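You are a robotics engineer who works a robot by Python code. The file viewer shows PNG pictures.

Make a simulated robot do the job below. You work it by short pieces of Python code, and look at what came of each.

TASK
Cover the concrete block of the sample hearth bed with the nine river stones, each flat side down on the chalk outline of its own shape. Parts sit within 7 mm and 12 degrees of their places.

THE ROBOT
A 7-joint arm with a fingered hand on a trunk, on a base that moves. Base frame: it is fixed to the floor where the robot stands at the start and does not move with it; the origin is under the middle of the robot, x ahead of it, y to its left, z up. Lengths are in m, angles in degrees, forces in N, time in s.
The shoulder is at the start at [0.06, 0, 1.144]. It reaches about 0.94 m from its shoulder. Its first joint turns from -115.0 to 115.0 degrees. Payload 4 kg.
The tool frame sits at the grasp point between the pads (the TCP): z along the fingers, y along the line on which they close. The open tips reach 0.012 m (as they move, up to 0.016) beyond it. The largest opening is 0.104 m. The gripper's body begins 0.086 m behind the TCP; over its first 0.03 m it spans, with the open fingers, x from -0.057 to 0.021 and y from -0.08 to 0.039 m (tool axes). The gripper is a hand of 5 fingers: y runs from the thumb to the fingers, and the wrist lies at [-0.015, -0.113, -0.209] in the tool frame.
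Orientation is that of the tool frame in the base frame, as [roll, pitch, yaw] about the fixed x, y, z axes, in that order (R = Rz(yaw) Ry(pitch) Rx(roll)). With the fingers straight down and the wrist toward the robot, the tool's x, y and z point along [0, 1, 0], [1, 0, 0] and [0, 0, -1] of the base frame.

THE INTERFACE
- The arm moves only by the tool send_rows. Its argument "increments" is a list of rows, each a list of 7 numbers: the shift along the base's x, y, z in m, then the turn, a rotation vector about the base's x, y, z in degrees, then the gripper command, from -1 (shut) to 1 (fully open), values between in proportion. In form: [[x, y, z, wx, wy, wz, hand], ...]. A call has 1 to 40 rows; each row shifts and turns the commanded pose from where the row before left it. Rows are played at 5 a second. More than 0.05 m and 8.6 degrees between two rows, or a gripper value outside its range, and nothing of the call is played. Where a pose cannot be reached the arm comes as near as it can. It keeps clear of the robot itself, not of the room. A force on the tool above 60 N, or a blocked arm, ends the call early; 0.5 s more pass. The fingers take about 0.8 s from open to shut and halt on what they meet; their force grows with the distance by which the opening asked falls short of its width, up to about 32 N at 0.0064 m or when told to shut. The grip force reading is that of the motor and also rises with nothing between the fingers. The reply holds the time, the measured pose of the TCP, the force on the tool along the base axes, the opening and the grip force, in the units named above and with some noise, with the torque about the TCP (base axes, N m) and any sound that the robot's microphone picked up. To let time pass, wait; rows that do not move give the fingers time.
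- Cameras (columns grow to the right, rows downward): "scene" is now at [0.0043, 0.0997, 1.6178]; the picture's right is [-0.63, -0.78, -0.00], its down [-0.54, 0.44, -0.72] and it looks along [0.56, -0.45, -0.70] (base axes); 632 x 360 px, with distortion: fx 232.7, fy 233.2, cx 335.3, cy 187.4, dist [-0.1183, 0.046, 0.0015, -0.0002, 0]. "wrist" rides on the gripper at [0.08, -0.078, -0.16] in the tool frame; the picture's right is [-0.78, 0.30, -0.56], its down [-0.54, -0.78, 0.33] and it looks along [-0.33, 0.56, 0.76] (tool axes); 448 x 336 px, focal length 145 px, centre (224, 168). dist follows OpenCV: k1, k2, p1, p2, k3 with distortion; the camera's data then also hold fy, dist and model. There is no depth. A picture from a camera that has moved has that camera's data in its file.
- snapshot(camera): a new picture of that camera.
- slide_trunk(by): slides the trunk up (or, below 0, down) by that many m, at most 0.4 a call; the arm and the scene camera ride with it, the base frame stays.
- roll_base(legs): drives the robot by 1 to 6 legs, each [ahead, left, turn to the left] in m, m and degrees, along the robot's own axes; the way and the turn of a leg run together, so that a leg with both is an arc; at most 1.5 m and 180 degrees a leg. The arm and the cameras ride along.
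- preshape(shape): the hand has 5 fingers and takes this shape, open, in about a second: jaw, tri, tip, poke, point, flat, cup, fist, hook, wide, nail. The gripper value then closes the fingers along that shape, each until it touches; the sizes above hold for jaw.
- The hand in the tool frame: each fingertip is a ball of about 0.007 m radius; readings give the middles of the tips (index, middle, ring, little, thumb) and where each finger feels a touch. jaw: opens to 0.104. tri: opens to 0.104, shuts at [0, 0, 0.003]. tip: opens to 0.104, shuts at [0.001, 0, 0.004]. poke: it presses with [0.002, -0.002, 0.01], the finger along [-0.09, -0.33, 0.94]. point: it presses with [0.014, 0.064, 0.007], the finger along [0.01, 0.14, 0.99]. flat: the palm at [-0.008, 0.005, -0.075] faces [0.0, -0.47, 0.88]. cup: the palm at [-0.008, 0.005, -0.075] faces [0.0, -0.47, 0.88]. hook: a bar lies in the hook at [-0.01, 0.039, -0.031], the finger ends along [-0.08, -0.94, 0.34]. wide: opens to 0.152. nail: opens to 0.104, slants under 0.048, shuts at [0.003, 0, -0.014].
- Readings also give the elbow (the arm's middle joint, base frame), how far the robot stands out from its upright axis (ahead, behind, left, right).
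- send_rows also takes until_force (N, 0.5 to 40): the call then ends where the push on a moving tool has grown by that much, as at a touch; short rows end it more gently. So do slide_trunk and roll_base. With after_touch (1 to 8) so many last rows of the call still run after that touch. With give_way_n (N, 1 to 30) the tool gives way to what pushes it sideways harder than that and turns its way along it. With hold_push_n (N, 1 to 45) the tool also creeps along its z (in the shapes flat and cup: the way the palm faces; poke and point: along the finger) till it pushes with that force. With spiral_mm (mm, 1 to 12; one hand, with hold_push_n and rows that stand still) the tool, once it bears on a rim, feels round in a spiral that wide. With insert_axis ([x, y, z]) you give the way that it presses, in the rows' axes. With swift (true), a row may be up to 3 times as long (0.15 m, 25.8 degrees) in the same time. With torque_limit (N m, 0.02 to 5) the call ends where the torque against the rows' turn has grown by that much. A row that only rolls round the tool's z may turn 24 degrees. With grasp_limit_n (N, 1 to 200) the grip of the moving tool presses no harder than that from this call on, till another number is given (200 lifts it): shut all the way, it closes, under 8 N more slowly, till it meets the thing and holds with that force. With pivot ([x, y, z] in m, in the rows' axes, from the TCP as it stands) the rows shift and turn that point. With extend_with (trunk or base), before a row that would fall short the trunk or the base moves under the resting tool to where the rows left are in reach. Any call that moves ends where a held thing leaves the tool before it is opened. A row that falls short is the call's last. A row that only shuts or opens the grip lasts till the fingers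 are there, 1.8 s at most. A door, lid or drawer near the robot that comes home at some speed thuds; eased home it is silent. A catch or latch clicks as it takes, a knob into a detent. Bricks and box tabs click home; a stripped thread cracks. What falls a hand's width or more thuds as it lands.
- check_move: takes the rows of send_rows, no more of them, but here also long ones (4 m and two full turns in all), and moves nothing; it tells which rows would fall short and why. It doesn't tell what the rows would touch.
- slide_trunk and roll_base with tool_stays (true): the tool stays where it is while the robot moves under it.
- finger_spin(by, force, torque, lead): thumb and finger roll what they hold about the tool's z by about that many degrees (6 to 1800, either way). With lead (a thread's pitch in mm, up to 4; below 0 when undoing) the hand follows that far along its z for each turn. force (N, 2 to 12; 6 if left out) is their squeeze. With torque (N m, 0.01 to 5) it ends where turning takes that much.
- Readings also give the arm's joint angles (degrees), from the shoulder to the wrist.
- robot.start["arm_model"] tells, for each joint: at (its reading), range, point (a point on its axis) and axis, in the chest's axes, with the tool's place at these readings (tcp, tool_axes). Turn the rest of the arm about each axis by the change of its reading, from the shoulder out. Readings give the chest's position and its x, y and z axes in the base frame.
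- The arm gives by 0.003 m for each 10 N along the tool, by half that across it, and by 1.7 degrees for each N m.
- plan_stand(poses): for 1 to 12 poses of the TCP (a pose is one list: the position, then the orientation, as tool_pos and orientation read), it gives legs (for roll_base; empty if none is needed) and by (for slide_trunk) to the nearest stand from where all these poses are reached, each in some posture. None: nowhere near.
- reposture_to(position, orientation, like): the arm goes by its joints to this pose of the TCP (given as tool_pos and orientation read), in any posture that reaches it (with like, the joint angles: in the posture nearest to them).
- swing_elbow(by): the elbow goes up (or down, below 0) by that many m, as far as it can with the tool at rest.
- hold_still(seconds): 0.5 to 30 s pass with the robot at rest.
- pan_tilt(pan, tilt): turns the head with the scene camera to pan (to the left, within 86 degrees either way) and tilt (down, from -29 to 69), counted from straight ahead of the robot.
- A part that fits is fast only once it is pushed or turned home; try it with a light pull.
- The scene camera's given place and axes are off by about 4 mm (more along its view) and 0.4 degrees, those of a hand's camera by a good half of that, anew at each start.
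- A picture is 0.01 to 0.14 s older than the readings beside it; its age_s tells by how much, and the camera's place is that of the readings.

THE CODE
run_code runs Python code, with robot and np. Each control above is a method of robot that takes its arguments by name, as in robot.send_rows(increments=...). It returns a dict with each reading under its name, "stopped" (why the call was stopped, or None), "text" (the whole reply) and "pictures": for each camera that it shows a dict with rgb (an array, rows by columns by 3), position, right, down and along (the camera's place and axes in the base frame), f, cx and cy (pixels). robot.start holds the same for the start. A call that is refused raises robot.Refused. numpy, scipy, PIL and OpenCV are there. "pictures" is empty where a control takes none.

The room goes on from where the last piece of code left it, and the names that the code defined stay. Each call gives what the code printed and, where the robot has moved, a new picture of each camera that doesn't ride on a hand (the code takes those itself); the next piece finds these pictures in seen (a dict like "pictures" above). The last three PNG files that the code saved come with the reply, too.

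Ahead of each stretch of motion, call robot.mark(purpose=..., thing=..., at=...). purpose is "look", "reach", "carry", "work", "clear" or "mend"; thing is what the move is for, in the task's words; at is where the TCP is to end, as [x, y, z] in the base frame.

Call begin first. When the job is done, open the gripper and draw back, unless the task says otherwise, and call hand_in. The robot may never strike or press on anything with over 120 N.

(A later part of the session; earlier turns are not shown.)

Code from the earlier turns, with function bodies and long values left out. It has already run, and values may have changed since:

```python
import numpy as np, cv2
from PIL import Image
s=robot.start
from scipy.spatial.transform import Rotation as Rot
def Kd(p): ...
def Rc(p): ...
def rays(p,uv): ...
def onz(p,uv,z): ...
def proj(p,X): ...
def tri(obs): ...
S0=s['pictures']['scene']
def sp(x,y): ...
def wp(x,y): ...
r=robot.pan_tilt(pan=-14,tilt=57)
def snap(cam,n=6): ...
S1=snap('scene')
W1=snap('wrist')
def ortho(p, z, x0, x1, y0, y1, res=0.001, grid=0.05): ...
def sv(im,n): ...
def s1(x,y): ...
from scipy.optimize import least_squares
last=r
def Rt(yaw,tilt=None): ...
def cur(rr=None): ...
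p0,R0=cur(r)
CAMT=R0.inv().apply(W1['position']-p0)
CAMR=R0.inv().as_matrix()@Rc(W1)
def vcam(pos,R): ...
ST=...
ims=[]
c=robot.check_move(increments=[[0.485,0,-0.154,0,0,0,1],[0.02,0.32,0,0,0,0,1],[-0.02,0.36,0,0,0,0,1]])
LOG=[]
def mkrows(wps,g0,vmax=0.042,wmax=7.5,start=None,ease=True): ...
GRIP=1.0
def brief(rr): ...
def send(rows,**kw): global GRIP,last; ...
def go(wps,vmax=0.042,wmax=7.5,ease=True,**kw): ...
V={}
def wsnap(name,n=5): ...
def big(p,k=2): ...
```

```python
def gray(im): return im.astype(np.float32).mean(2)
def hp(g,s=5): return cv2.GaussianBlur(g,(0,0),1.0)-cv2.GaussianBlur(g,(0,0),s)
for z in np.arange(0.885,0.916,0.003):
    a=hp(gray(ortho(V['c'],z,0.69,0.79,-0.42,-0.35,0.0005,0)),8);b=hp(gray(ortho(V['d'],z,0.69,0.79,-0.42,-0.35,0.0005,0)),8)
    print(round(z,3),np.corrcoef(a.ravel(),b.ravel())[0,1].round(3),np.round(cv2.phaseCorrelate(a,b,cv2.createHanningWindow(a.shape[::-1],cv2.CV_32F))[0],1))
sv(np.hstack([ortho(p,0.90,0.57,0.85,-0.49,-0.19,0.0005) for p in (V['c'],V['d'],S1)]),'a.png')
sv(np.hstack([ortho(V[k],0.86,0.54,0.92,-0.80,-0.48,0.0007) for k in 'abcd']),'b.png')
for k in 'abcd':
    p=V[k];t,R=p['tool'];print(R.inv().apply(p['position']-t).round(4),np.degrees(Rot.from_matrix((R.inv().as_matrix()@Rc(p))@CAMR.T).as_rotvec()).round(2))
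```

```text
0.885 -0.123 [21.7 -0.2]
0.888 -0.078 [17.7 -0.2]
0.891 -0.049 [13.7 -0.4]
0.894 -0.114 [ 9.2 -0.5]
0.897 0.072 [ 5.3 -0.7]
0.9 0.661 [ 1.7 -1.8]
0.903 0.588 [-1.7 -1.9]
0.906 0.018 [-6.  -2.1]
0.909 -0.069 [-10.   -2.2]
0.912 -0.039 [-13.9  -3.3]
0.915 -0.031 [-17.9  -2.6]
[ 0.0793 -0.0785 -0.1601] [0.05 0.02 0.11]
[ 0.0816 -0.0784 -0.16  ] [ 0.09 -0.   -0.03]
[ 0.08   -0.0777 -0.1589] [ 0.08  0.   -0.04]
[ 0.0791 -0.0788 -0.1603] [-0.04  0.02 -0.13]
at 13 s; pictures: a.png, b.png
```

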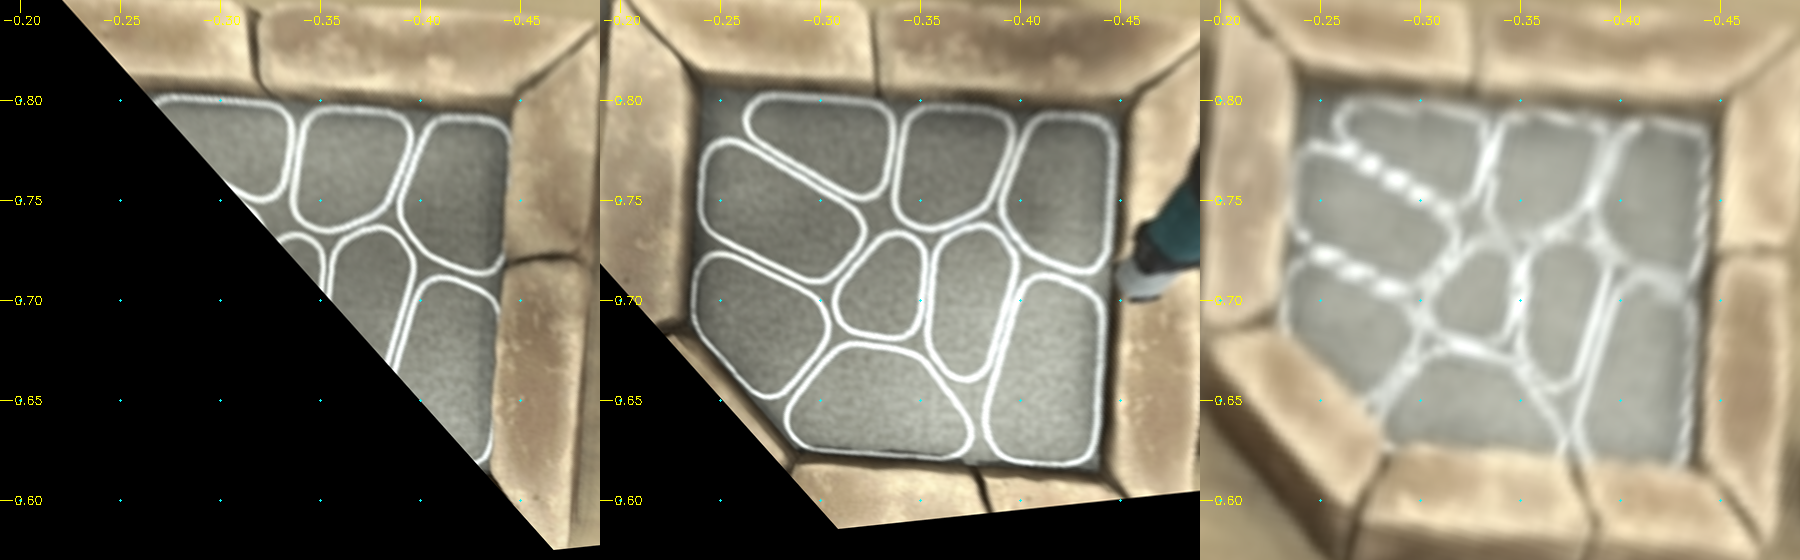

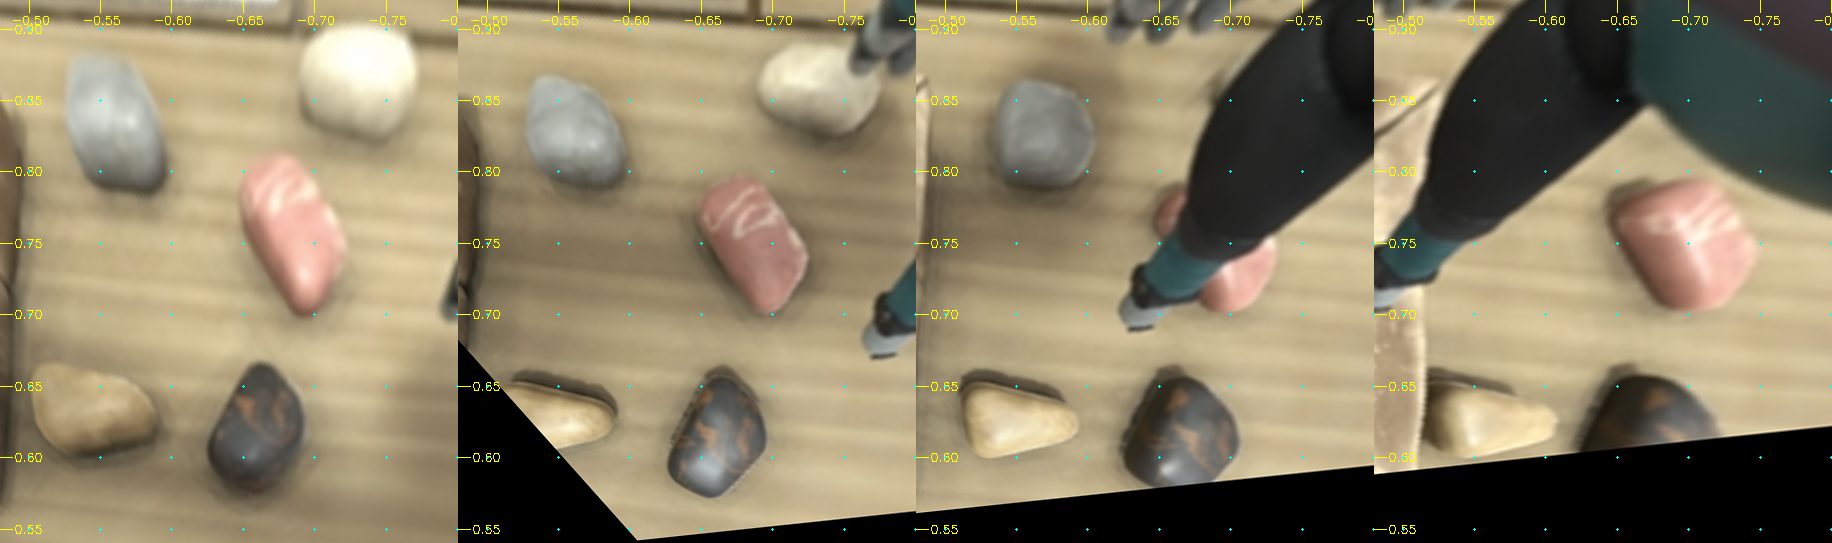

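```python
robot.mark(purpose='look',thing='left river stones',at=[0.73,-0.03,0.975])
go([((0.745,-0.22,0.985),Rt(90))]);wsnap('e')
go([((0.73,-0.03,0.975),Rt(90))]);wsnap('f')
sv(np.hstack([big(V['e']),big(V['f'])]),'a.png')
sv(np.hstack([ortho(p,0.86,0.56,0.95,-0.22,0.17,0.0007) for p in (V['e'],V['f'],S1)]),'b.png')
S2=snap('scene')
```

```text
t 15.0 pos [0.7443, -0.225, 0.9889] ori [-179.9, 0.0, 89.9] F [-0.8, 0.8, -0.1] w 0.1037 gf 0.1 q [-49.0, 25.6, -39.8, 120.9, 65.9, 6.4, -46.6] stop None
    joints allow a turn about the tool's z of [190.0, 0.0]
t 17.3 pos [0.7278, -0.0253, 0.9743] ori [179.6, 0.2, 90.5] F [-1.4, 0.6, -0.1] w 0.1037 gf 0.0 q [-88.9, 54.4, -66.0, 105.4, 58.5, 24.3, -1.6] stop None
    joints allow a turn about the tool's z of [160.0, -230.0]
at 17 s; pictures: scene, a.png, b.png
```

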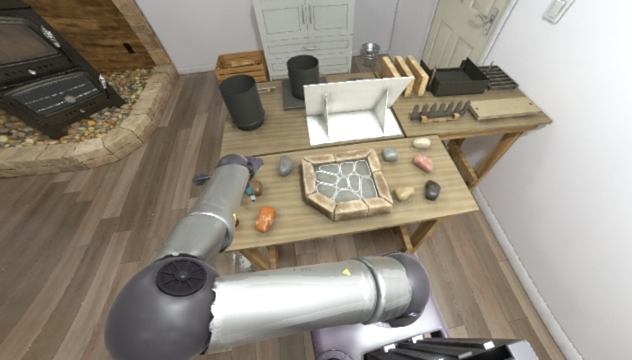

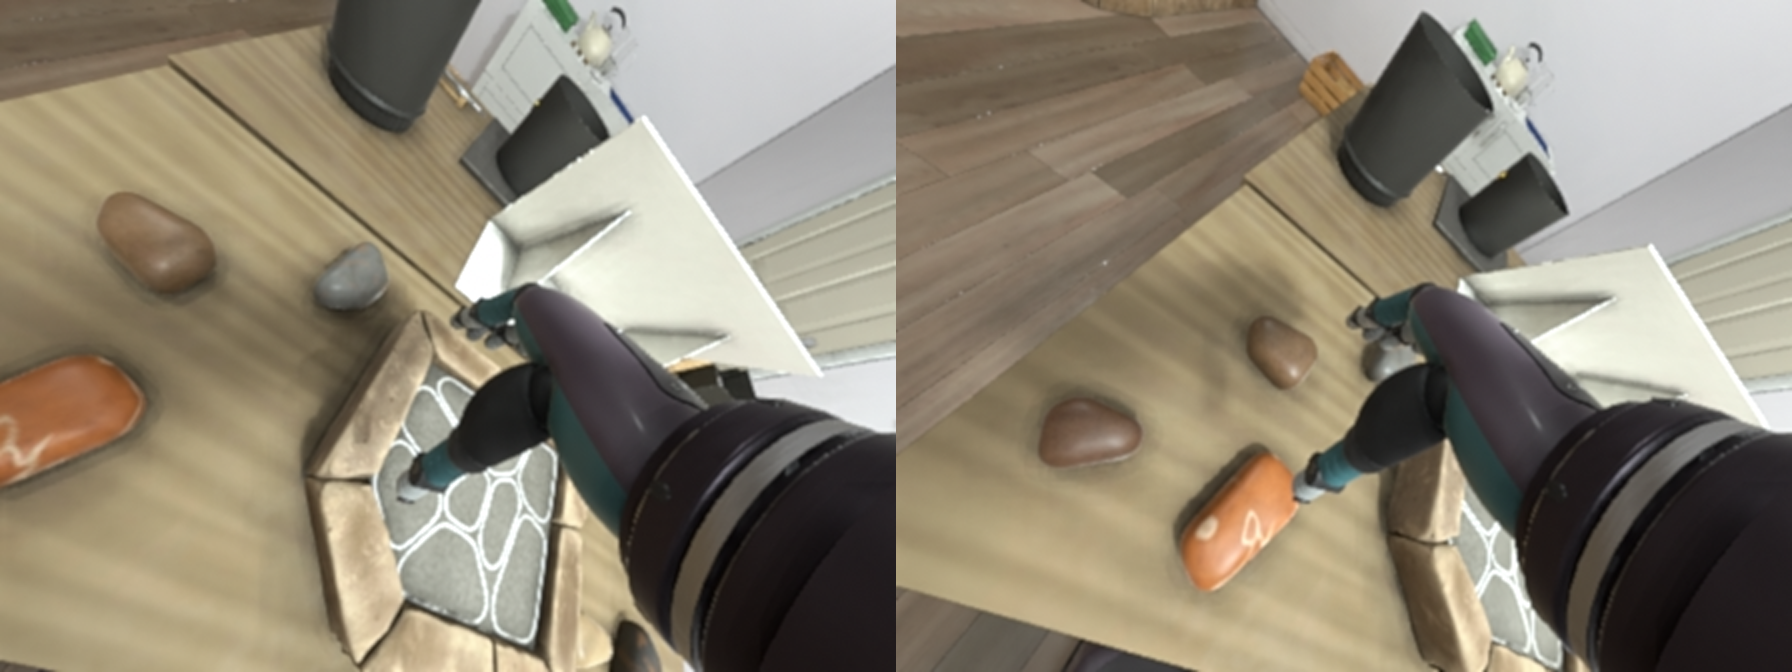

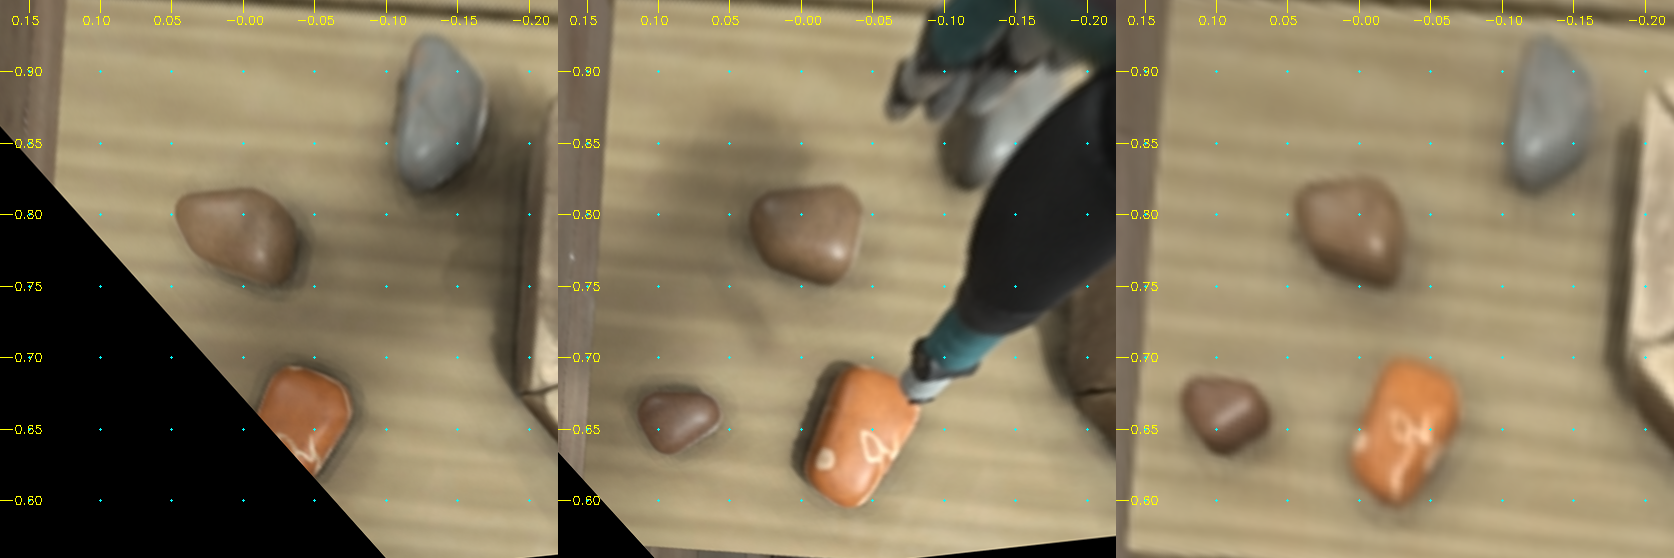

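```python
from scipy import ndimage as ndi
ZB=0.9015
def sample(p,P,img=None):
    uv=proj(p,P);img=gray(p['rgbf']) if img is None else img
    return ndi.map_coordinates(img,[uv[:,1],uv[:,0]],order=3,mode='nearest')
res=0.00025
o=gray(ortho(V['d'],ZB,0.60,0.82,-0.46,-0.225,res,0))
h=cv2.GaussianBlur(o,(0,0),2)-cv2.GaussianBlur(o,(0,0),14)
seeds={'A':(0.782,-0.308),'B':(0.768,-0.365),'C':(0.752,-0.422),'D':(0.745,-0.278),'E':(0.705,-0.332),'F':(0.70,-0.374),'G':(0.66,-0.415),'H':(0.69,-0.268),'I':(0.648,-0.327)}
OUT={}
def resamp(c,n=120):
    c2=np.vstack([c,c[:1]]);d=np.r_[0,np.cumsum(np.linalg.norm(np.diff(c2,axis=0),axis=1))]
    t=np.linspace(0,d[-1],n,endpoint=False);return np.c_[np.interp(t,d,c2[:,0]),np.interp(t,d,c2[:,1])]
def centroid(c):
    x,y=c.T;x1,y1=np.roll(x,-1),np.roll(y,-1);a=x*y1-x1*y;A=a.sum()/2
    return np.array([((x+x1)*a).sum(),((y+y1)*a).sum()])/(6*A),abs(A)
def normals(c):
    t=np.roll(c,-1,0)-np.roll(c,1,0);t/=np.linalg.norm(t,axis=1,keepdims=True);return np.c_[t[:,1],-t[:,0]]
for k,(x,y) in seeds.items():
    pts=[]
    for a in np.radians(np.arange(0,360,2)):
        rr=np.arange(0.008,0.062,0.0001);X=x+rr*np.cos(a);Y=y+rr*np.sin(a)
        v=ndi.map_coordinates(h,[(0.82-X)/res,(-0.225-Y)/res],order=1)
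        i=np.argmax(v>12)
        while i+1<len(v) and v[i+1]>=v[i]: i+=1
        pts.append((X[i],Y[i]))
    c=resamp(np.array(pts),160);c=ndi.gaussian_filter1d(c,1.0,axis=0,mode='wrap');OUT[k]=resamp(c,120)
    print(k,centroid(OUT[k]))
def drawc(im,c,x1,y1,res,col=(255,0,0),th=1):
    cv2.polylines(im,[np.round(np.c_[(y1-c[:,1])/res,(x1-c[:,0])/res]*16).astype(np.int32)],True,col,th,cv2.LINE_AA,4)
ims=[]
for p in (V['d'],V['e'],S2):
    im=ortho(p,ZB,0.59,0.83,-0.47,-0.22,0.0004)
    for k in OUT: drawc(im,OUT[k],0.83,-0.22,0.0004)
    ims.append(im)
sv(np.hstack(ims),'a.png')
# table height from grain / edges
for z in np.arange(0.836,0.86,0.002):
    out=[]
    for (k1,k2,box) in [('a','b',(0.66,0.79,-0.63,-0.56)),('b','c',(0.67,0.78,-0.63,-0.54)),('e','f',(0.70,0.745,-0.06,0.0))]:
        a=hp(gray(ortho(V[k1],z,*box,0.001,0)),6);b=hp(gray(ortho(V[k2],z,*box,0.001,0)),6)
        out.append(np.corrcoef(a[6:-6,6:-6].ravel(),b[6:-6,6:-6].ravel())[0,1].round(3))
    print(round(z,3),out)
for z in np.arange(0.905,0.93,0.002):
    out=[]
    for (k1,k2,box) in [('c','d',(0.812,0.84,-0.44,-0.30)),('c','d',(0.64,0.78,-0.475,-0.455)),('d','e',(0.70,0.80,-0.228,-0.205))]:
        a=hp(gray(ortho(V[k1],z,*box,0.0005,0)),6);b=hp(gray(ortho(V[k2],z,*box,0.0005,0)),6)
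        out.append(np.corrcoef(a[6:-6,6:-6].ravel(),b[6:-6,6:-6].ravel())[0,1].round(3))
    print(round(z,3),out)
```

```text
A (array([ 0.78016219, -0.30395694]), np.float64(0.0025682200248624415))
B (array([ 0.76759338, -0.36447649]), np.float64(0.0027546807983177823))
C (array([ 0.75401395, -0.42069552]), np.float64(0.003394768909180529))
D (array([ 0.74309445, -0.27817543]), np.float64(0.0035267692703112724))
E (array([ 0.70558344, -0.33228253]), np.float64(0.0017129317404242922))
F (array([ 0.70055794, -0.37412502]), np.float64(0.002461058812595923))
G (array([ 0.66265817, -0.41315067]), np.float64(0.004184407252597985))
H (array([ 0.68867408, -0.26926033]), np.float64(0.0031245610816918318))
I (array([ 0.64765307, -0.32839992]), np.float64(0.0037158856229822373))
0.836 [np.float64(-0.136), np.float64(0.906), np.float64(0.692)]
0.838 [np.float64(0.051), np.float64(0.911), np.float64(0.718)]
0.84 [np.float64(0.269), np.float64(0.918), np.float64(0.743)]
0.842 [np.float64(0.49), np.float64(0.924), np.float64(0.77)]
0.844 [np.float64(0.688), np.float64(0.929), np.float64(0.784)]
0.846 [np.float64(0.833), np.float64(0.929), np.float64(0.795)]
0.848 [np.float64(0.908), np.float64(0.916), np.float64(0.804)]
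0.85 [np.float64(0.901), np.float64(0.893), np.float64(0.798)]
0.852 [np.float64(0.81), np.float64(0.864), np.float64(0.785)]
0.854 [np.float64(0.637), np.float64(0.837), np.float64(0.768)]
0.856 [np.float64(0.406), np.float64(0.811), np.float64(0.748)]
0.858 [np.float64(0.162), np.float64(0.779), np.float64(0.725)]
0.86 [np.float64(-0.058), np.float64(0.739), np.float64(0.696)]
0.905 [np.float64(-0.232), np.float64(-0.031), np.float64(-0.038)]
0.907 [np.float64(-0.465), np.float64(-0.032), np.float64(-0.032)]
0.909 [np.float64(-0.455), np.float64(-0.033), np.float64(0.001)]
0.911 [np.float64(-0.044), np.float64(-0.03), np.float64(0.126)]
0.913 [np.float64(0.53), np.float64(-0.019), np.float64(0.327)]
0.915 [np.float64(0.845), np.float64(0.015), np.float64(0.357)]
0.917 [np.float64(0.686), np.float64(0.076), np.float64(0.11)]
0.919 [np.float64(0.256), np.float64(0.131), np.float64(-0.107)]
0.921 [np.float64(-0.057), np.float64(0.15), np.float64(-0.095)]
0.923 [np.float64(-0.089), np.float64(0.156), np.float64(0.009)]
0.925 [np.float64(0.023), np.float64(0.17), np.float64(0.079)]
0.927 [np.float64(0.127), np.float64(0.164), np.float64(0.091)]
0.929 [np.float64(0.187), np.float64(0.14), np.float64(0.07)]
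at 17 s; pictures: a.png
```

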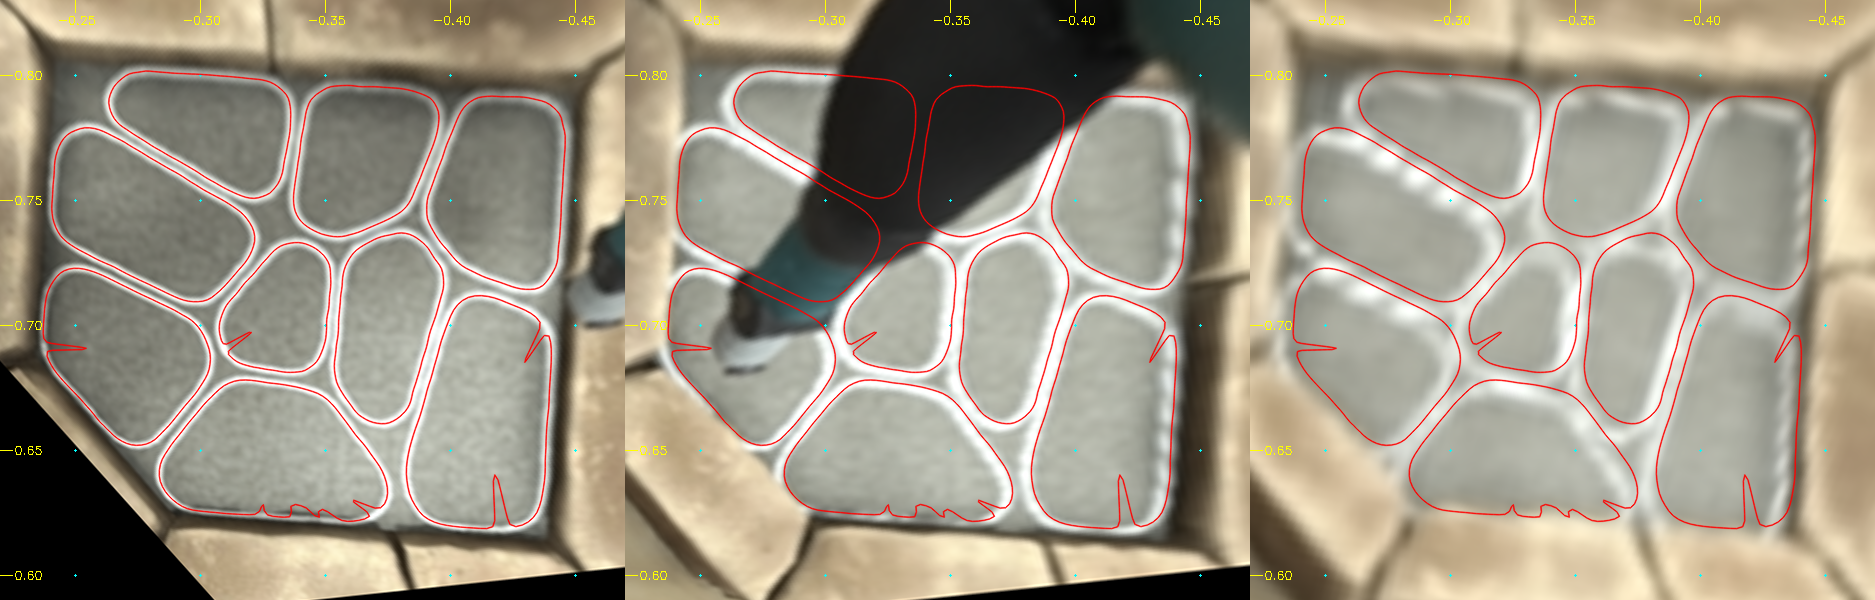

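```python
from scipy.spatial import ConvexHull
for k in OUT:
    c=OUT[k];c=resamp(c[ConvexHull(c).vertices],160);OUT[k]=resamp(ndi.gaussian_filter1d(c,0.8,axis=0,mode='wrap'),120)
ZT=0.849
V['S0']=dict(S0);V['S0']['rgbf']=S0['rgb'].astype(float);V['S1']=S1;V['W1']=W1;V['S2']=S2
ST={'maroon':(0.66,0.093),'orange':(0.648,-0.034),'brown':(0.785,0.0),'grey':(0.865,-0.133),'tan':(0.628,-0.548),'black':(0.617,-0.662),'pink':(0.742,-0.686),'cream':(0.85,-0.728),'grey2':(0.82,-0.565)}
use={'maroon':['f','S1','S0'],'orange':['f','e','S1','S0'],'brown':['e','f','S1','S0'],'grey':['d','e','S1','S0'],'tan':['a','b','c','d','S1','W1'],'black':['a','b','c','S1','W1'],'pink':['a','b','d','S1','W1'],'cream':['a','b','S1','W1'],'grey2':['a','b','c','S1','W1']}
def crop(p,X,rad=0.07,N=240):
    u=proj(p,X)[0];pts=proj(p,np.array(X)+rad*np.array([[1,0,0],[0,1,0],[-1,0,0],[0,-1,0],[.7,.7,0],[.7,-.7,0],[-.7,.7,0],[-.7,-.7,0]]))
    hw=np.sort(np.abs(pts-u).max(1))[-2];sc=N/(2*hw)
    M=np.array([[sc,0,N/2-sc*u[0]],[0,sc,N/2-sc*u[1]]])
    im=cv2.warpAffine(p['rgbf'].astype(np.float32),M,(N,N),flags=cv2.INTER_CUBIC,borderMode=cv2.BORDER_CONSTANT)
    return np.clip(im,0,255).astype(np.uint8),M
rowsI=[]
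for n in ST:
    l=[]
    for k in use[n]:
        im,M=crop(V[k],[*ST[n],0.866],N=200);im=np.ascontiguousarray(im);cv2.putText(im,n+' '+k,(2,12),0,.45,(255,255,255));l.append(im)
    l+= [np.zeros_like(l[0])]*(6-len(l));rowsI.append(np.hstack(l))
sv(np.vstack(rowsI[:5]),'a.png');sv(np.vstack(rowsI[5:]),'b.png')
```

```text
at 17 s; pictures: a.png, b.png
```

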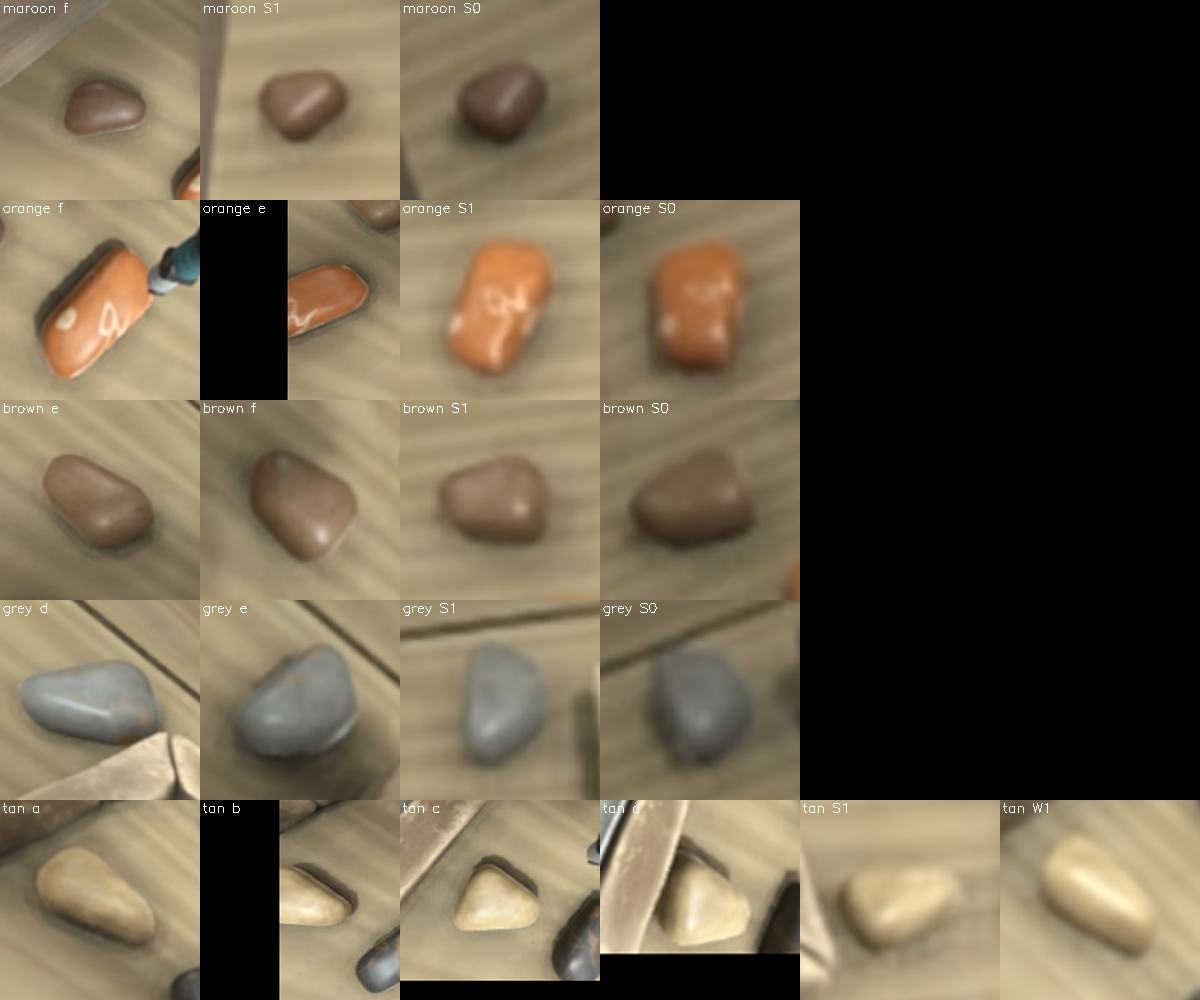

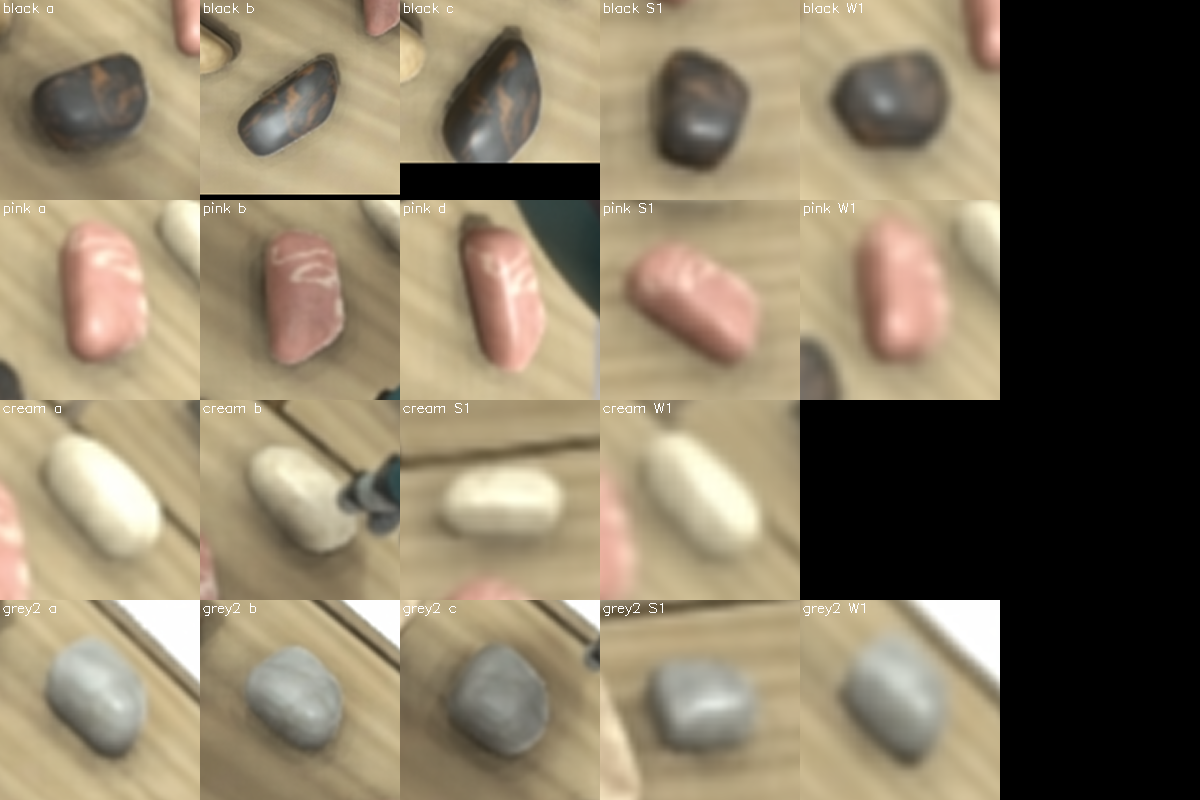

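```python
def feat(im):
    f=im.astype(np.float32)+4;L=np.log(f)
    return np.dstack([(L[...,0]-L[...,1])*300+110,(L[...,1]-L[...,2])*260+70,L.mean(2)*70-170])
def segment(p,X,N=200,rad=0.07,r_in=14,r_out=84,lum=1.0):
    im,M=crop(p,X,rad,N)
    F=feat(im);F[...,2]=128+(F[...,2]-F[...,2].mean())*lum
    F=np.clip(F,0,255).astype(np.uint8)
    yy,xx=np.mgrid[:N,:N];d=np.hypot(xx-N/2,yy-N/2)
    m=np.full((N,N),cv2.GC_BGD,np.uint8);m[d<r_out]=cv2.GC_PR_BGD;m[d<36]=cv2.GC_PR_FGD;m[d<r_in]=cv2.GC_FGD
    m[im.sum(2)==0]=cv2.GC_BGD
    cv2.setRNGSeed(1)
    cv2.grabCut(F,m,None,np.zeros((1,65)),np.zeros((1,65)),6,cv2.GC_INIT_WITH_MASK)
    fg=((m==1)|(m==3)).astype(np.uint8);fg=cv2.morphologyEx(fg,cv2.MORPH_OPEN,cv2.getStructuringElement(2,(11,11)))
    lab,nn=ndi.label(fg);fg=(lab==lab[N//2,N//2]).astype(np.uint8)
    c=max(cv2.findContours(fg,cv2.RETR_EXTERNAL,cv2.CHAIN_APPROX_NONE)[0],key=len)[:,0,:].astype(float)
    c=resamp(c[ConvexHull(c).vertices],72)
    return im,M,c
SEG={}
def showseg():
    rowsI=[]
    for n in ST:
        l=[]
        for k in use[n]:
            im,M,c=SEG[n,k];im=np.ascontiguousarray(im.copy());cv2.putText(im,n+' '+k,(2,12),0,.45,(255,255,255))
            for q in c: cv2.circle(im,(int(round(q[0])),int(round(q[1]))),0,(0,255,255),1)
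            l.append(im)
        l+= [np.zeros_like(l[0])]*(6-len(l));rowsI.append(np.hstack(l))
    sv(cv2.resize(np.vstack(rowsI[:5]),None,fx=1.4,fy=1.4),'a.png');sv(cv2.resize(np.vstack(rowsI[5:]),None,fx=1.4,fy=1.4),'b.png')
for n in ST:
    for k in use[n]: SEG[n,k]=segment(V[k],[*ST[n],0.866])
showseg()
```

```text
at 17 s; pictures: a.png, b.png
```

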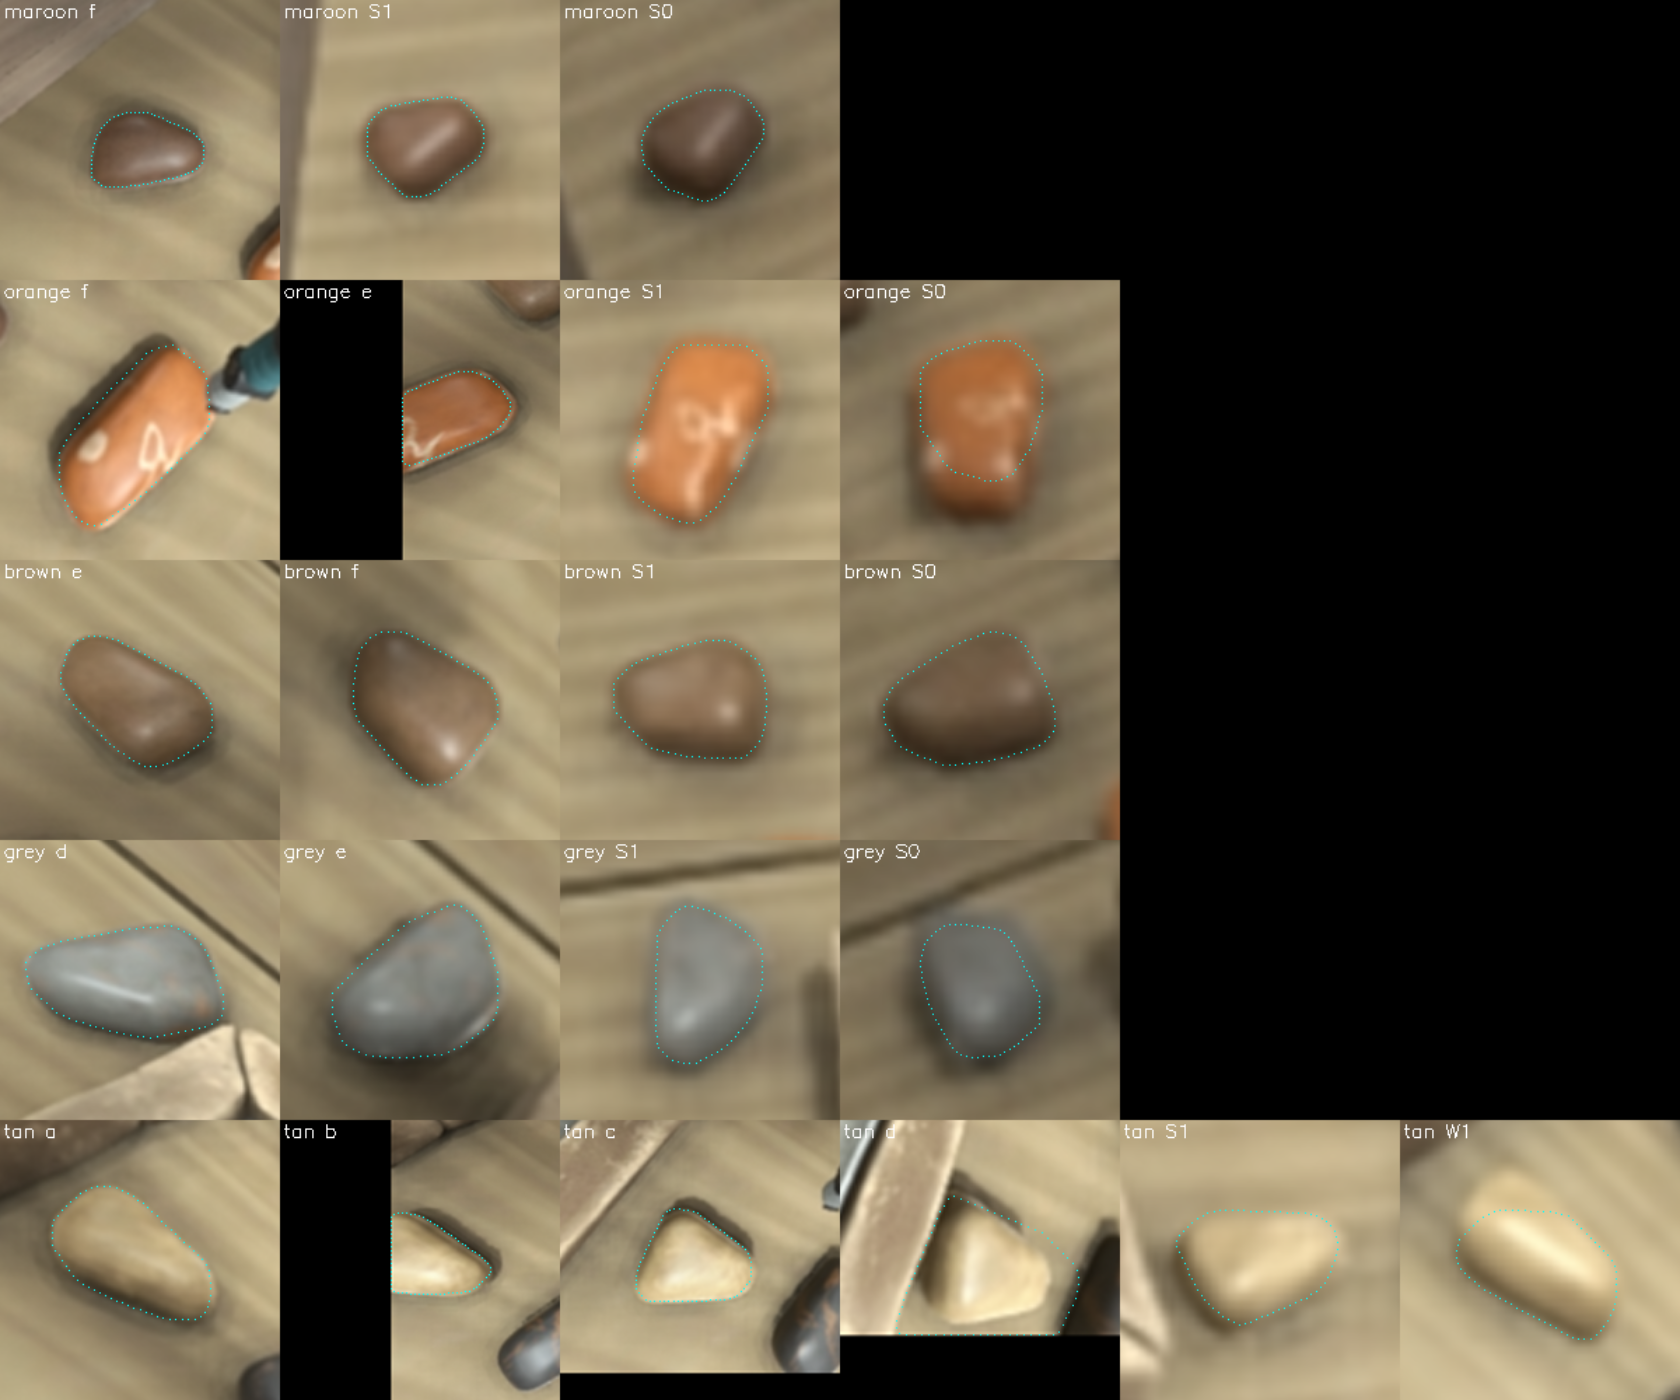

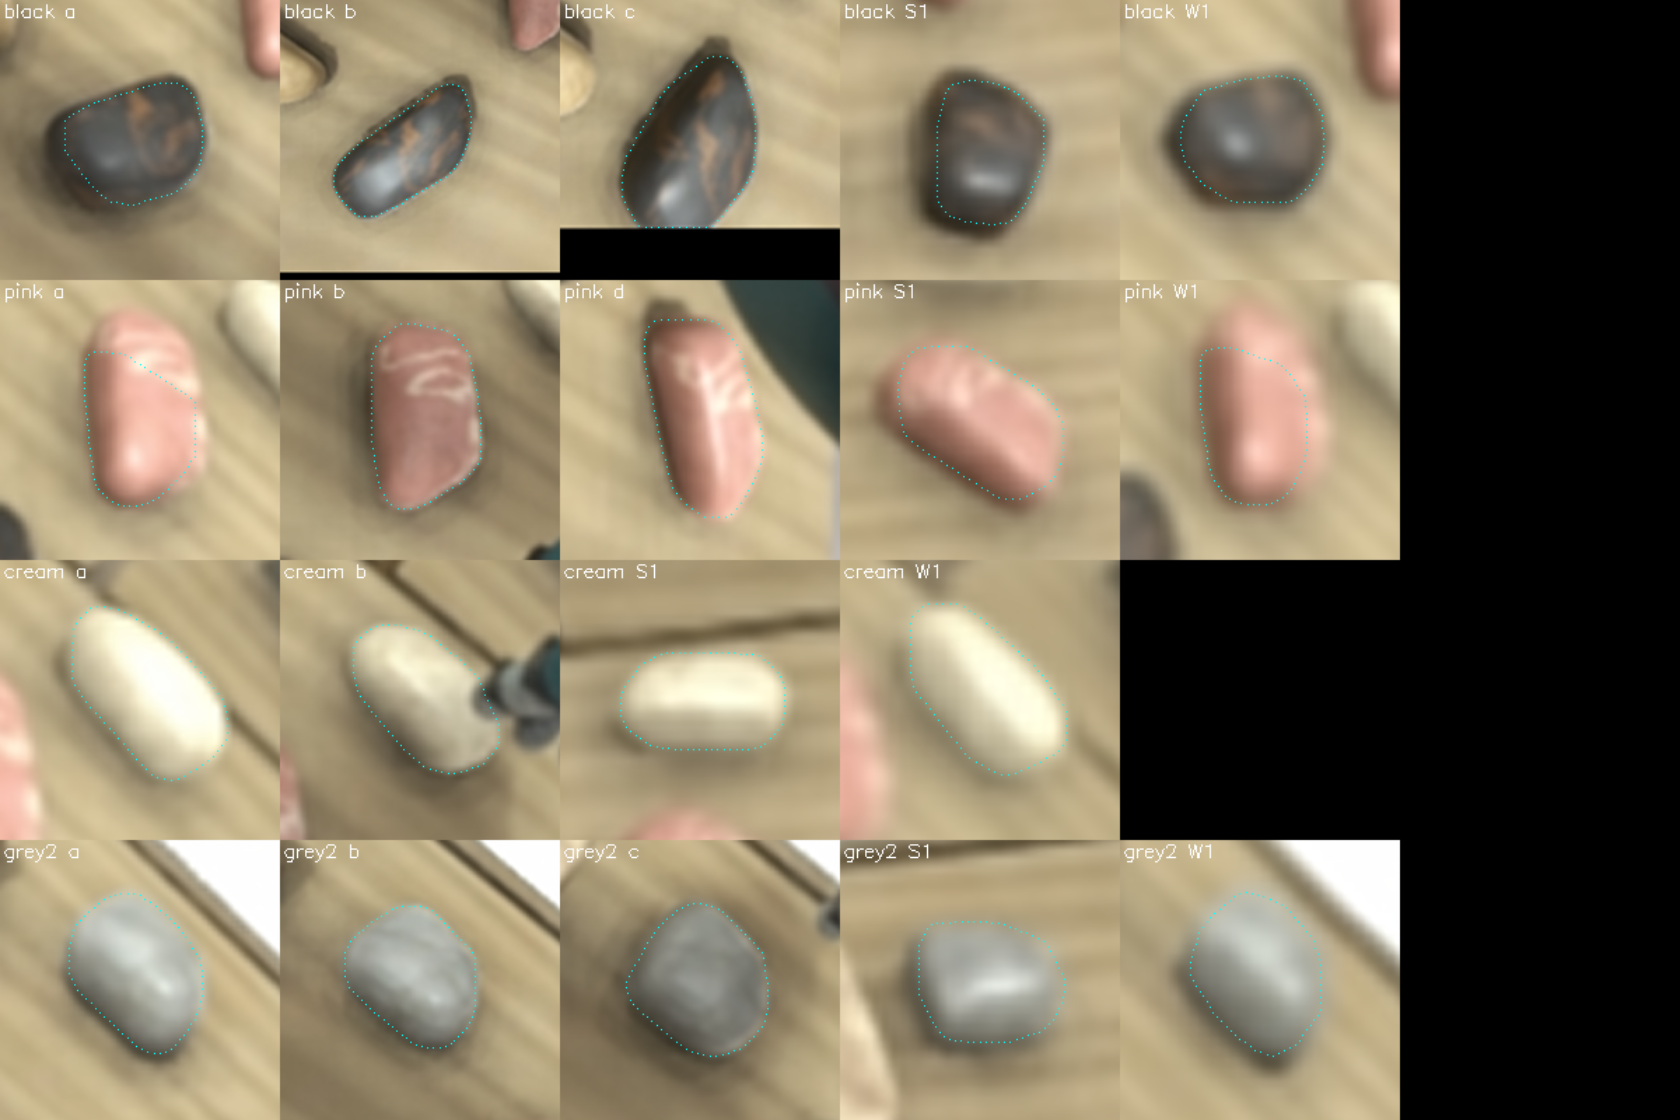

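```python
CEN={k:centroid(OUT[k])[0] for k in OUT}
LOC={k:(OUT[k]-CEN[k])[::2] for k in OUT}
def rot2(a): a=np.radians(a);return np.array([[np.cos(a),-np.sin(a)],[np.sin(a),np.cos(a)]])
def profile(H,h0,n,sb):
    t=np.linspace(0,np.pi/2,10)[1:]
    zu=h0+(H-h0)*np.sin(t)**(2/n);su=np.cos(t).clip(1e-6)**(2/n)
    tl=np.linspace(1,0,4);zl=h0*(1-tl);sl=1-(1-sb)*tl**2.3
    return np.r_[zl,zu],np.r_[sl,su]
def shape(k,H=.032,h0=.012,n=2.5,sb=.8,sc=1.0):
    z,sv_=profile(H,h0,n,sb)
    return np.vstack([np.c_[LOC[k]*a*sc,np.full(len(LOC[k]),b)] for a,b in zip(sv_,z)])
def place(P,x,y,th,z=ZT): return np.c_[P[:,:2]@rot2(th).T+[x,y],P[:,2]+z]
DIRS=np.c_[np.cos(np.radians(np.arange(0,360,10))),np.sin(np.radians(np.arange(0,360,10)))]
def prep(p,uv):
    # silhouette as rays -> virtual camera looking at it
    v=rays(p,uv);a=v.mean(0);a/=np.linalg.norm(a);e1=np.cross(a,[0.3,1,0.1]);e1/=np.linalg.norm(e1);e2=np.cross(a,e1);B=np.c_[e1,e2,a]
    q=v@B;q=q[:,:2]/q[:,2:]
    sup=(q@DIRS.T);idx=sup.argmax(0);pts=uv[idx];hh,ww=p['rgb'].shape[:2]
    ok=(pts[:,0]>2)&(pts[:,0]<ww-3)&(pts[:,1]>2)&(pts[:,1]<hh-3)
    return dict(o=np.array(p['position']),B=B,sup=sup.max(0),ok=ok,pts=pts,scene='dist' in p)
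def sres(ob,P):
    q=(P-ob['o'])@ob['B'];dist=q[:,2].mean();q=q[:,:2]/q[:,2:]
    e=((q@DIRS.T).max(0)-ob['sup'])*dist*1000
    if ob['scene']:
        e=e-DIRS@np.linalg.lstsq(DIRS,e,rcond=None)[0]*0.9; e=(e-0.7*e.mean())*0.6
    return e*ob['ok']
def seg_uv(n,k):
    im,M,c=SEG[n,k];return (c-M[:,2])/M[0,0]
good={'maroon':['f','S1','S0'],'orange':['f','e','S1'],'brown':['e','f','S1','S0'],'grey':['d','e','S1'],'tan':['a','b','c','S1'],'black':['b','c','S1'],'pink':['b','d'],'cream':['a','b','S1','W1'],'grey2':['a','b','c','S1']}
OBS={n:[prep(V[k],seg_uv(n,k)) for k in good[n]] for n in ST}
import time;t0=time.time()
cand={'maroon':'EB','orange':'GD','brown':'HCB','grey':'IA','tan':'AFE','black':'CHD','pink':'DGC','cream':'FA','grey2':'BEH'}
FIT={}
for n in ST:
    out=[]
    for k in cand[n]:
        for th in range(0,360,45):
            f=lambda x:np.concatenate([sres(ob,place(shape(k,x[3]/1000)[::2],x[0]/1000,x[1]/1000,x[2])) for ob in OBS[n]])
            rr=least_squares(f,[ST[n][0]*1000,ST[n][1]*1000,th,32],diff_step=None,max_nfev=15)
            out.append((np.sqrt(np.mean(rr.fun**2)),k,rr.x))
    out.sort(key=lambda t:t[0]);seen_=[]
    for e,k,x in out:
        if any(k==k2 and abs((x[2]-t2+180)%360-180)<10 for k2,t2 in seen_):continue
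        seen_.append((k,x[2]))
        if len(seen_)<=3: print(n,k,round(e,2),x.round(1))
    FIT[n]=(out[0][1],out[0][2])
print(time.time()-t0)
```

```text
maroon E 0.37 [656.9  86.4 308.9  42.7]
maroon E 2.0 [657.3  85.5 138.1  44.8]
maroon E 2.02 [657.4  85.5 149.   44.7]
orange G 3.08 [648.5 -36.3 160.3  42.7]
orange D 3.38 [647.5 -36.8  97.4  58.2]
orange D 3.78 [648.7 -35.  -86.   56.2]
brown H 0.56 [782.4  -2.6  30.8  50.3]
brown C 1.95 [784.7  -2.4 245.7  45.5]
brown B 2.08 [781.4  -2.5 -76.1  56.1]
grey I 1.14 [ 864.3 -137.1  264.1   47.5]
grey A 3.21 [ 859.4 -137.9   81.1   63.3]
grey I 3.72 [ 861.8 -133.6   75.4   50.2]
tan A 1.4 [ 628.1 -544.9  196.    51.1]
tan F 2.36 [ 628.1 -545.7   93.6   53.2]
tan F 3.15 [ 629.1 -547.4  273.7   53. ]
black C 0.99 [ 614.3 -660.2  155.8   49.3]
black H 2.27 [ 614.8 -658.3  300.1   55.4]
black C 2.48 [ 615.1 -658.   337.7   51.8]
pink D 1.74 [ 747.6 -685.1  152.4   47.5]
pink G 1.91 [ 746.9 -686.6   41.4   41. ]
pink G 2.04 [ 748.5 -685.3  215.8   39.8]
cream F 2.04 [ 855.1 -730.1  264.9   41.8]
cream F 2.18 [ 854.  -727.5   85.5   42.3]
cream A 2.3 [ 856.3 -731.8  367.3   39.4]
grey2 B 1.54 [ 819.2 -564.2   90.7   51. ]
grey2 H 2.15 [ 822.  -563.7  191.5   44.8]
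grey2 B 2.2 [ 818.5 -564.3  279.4   51. ]
21.099655151367188
at 17 s; pictures: none, as the robot has not moved
```

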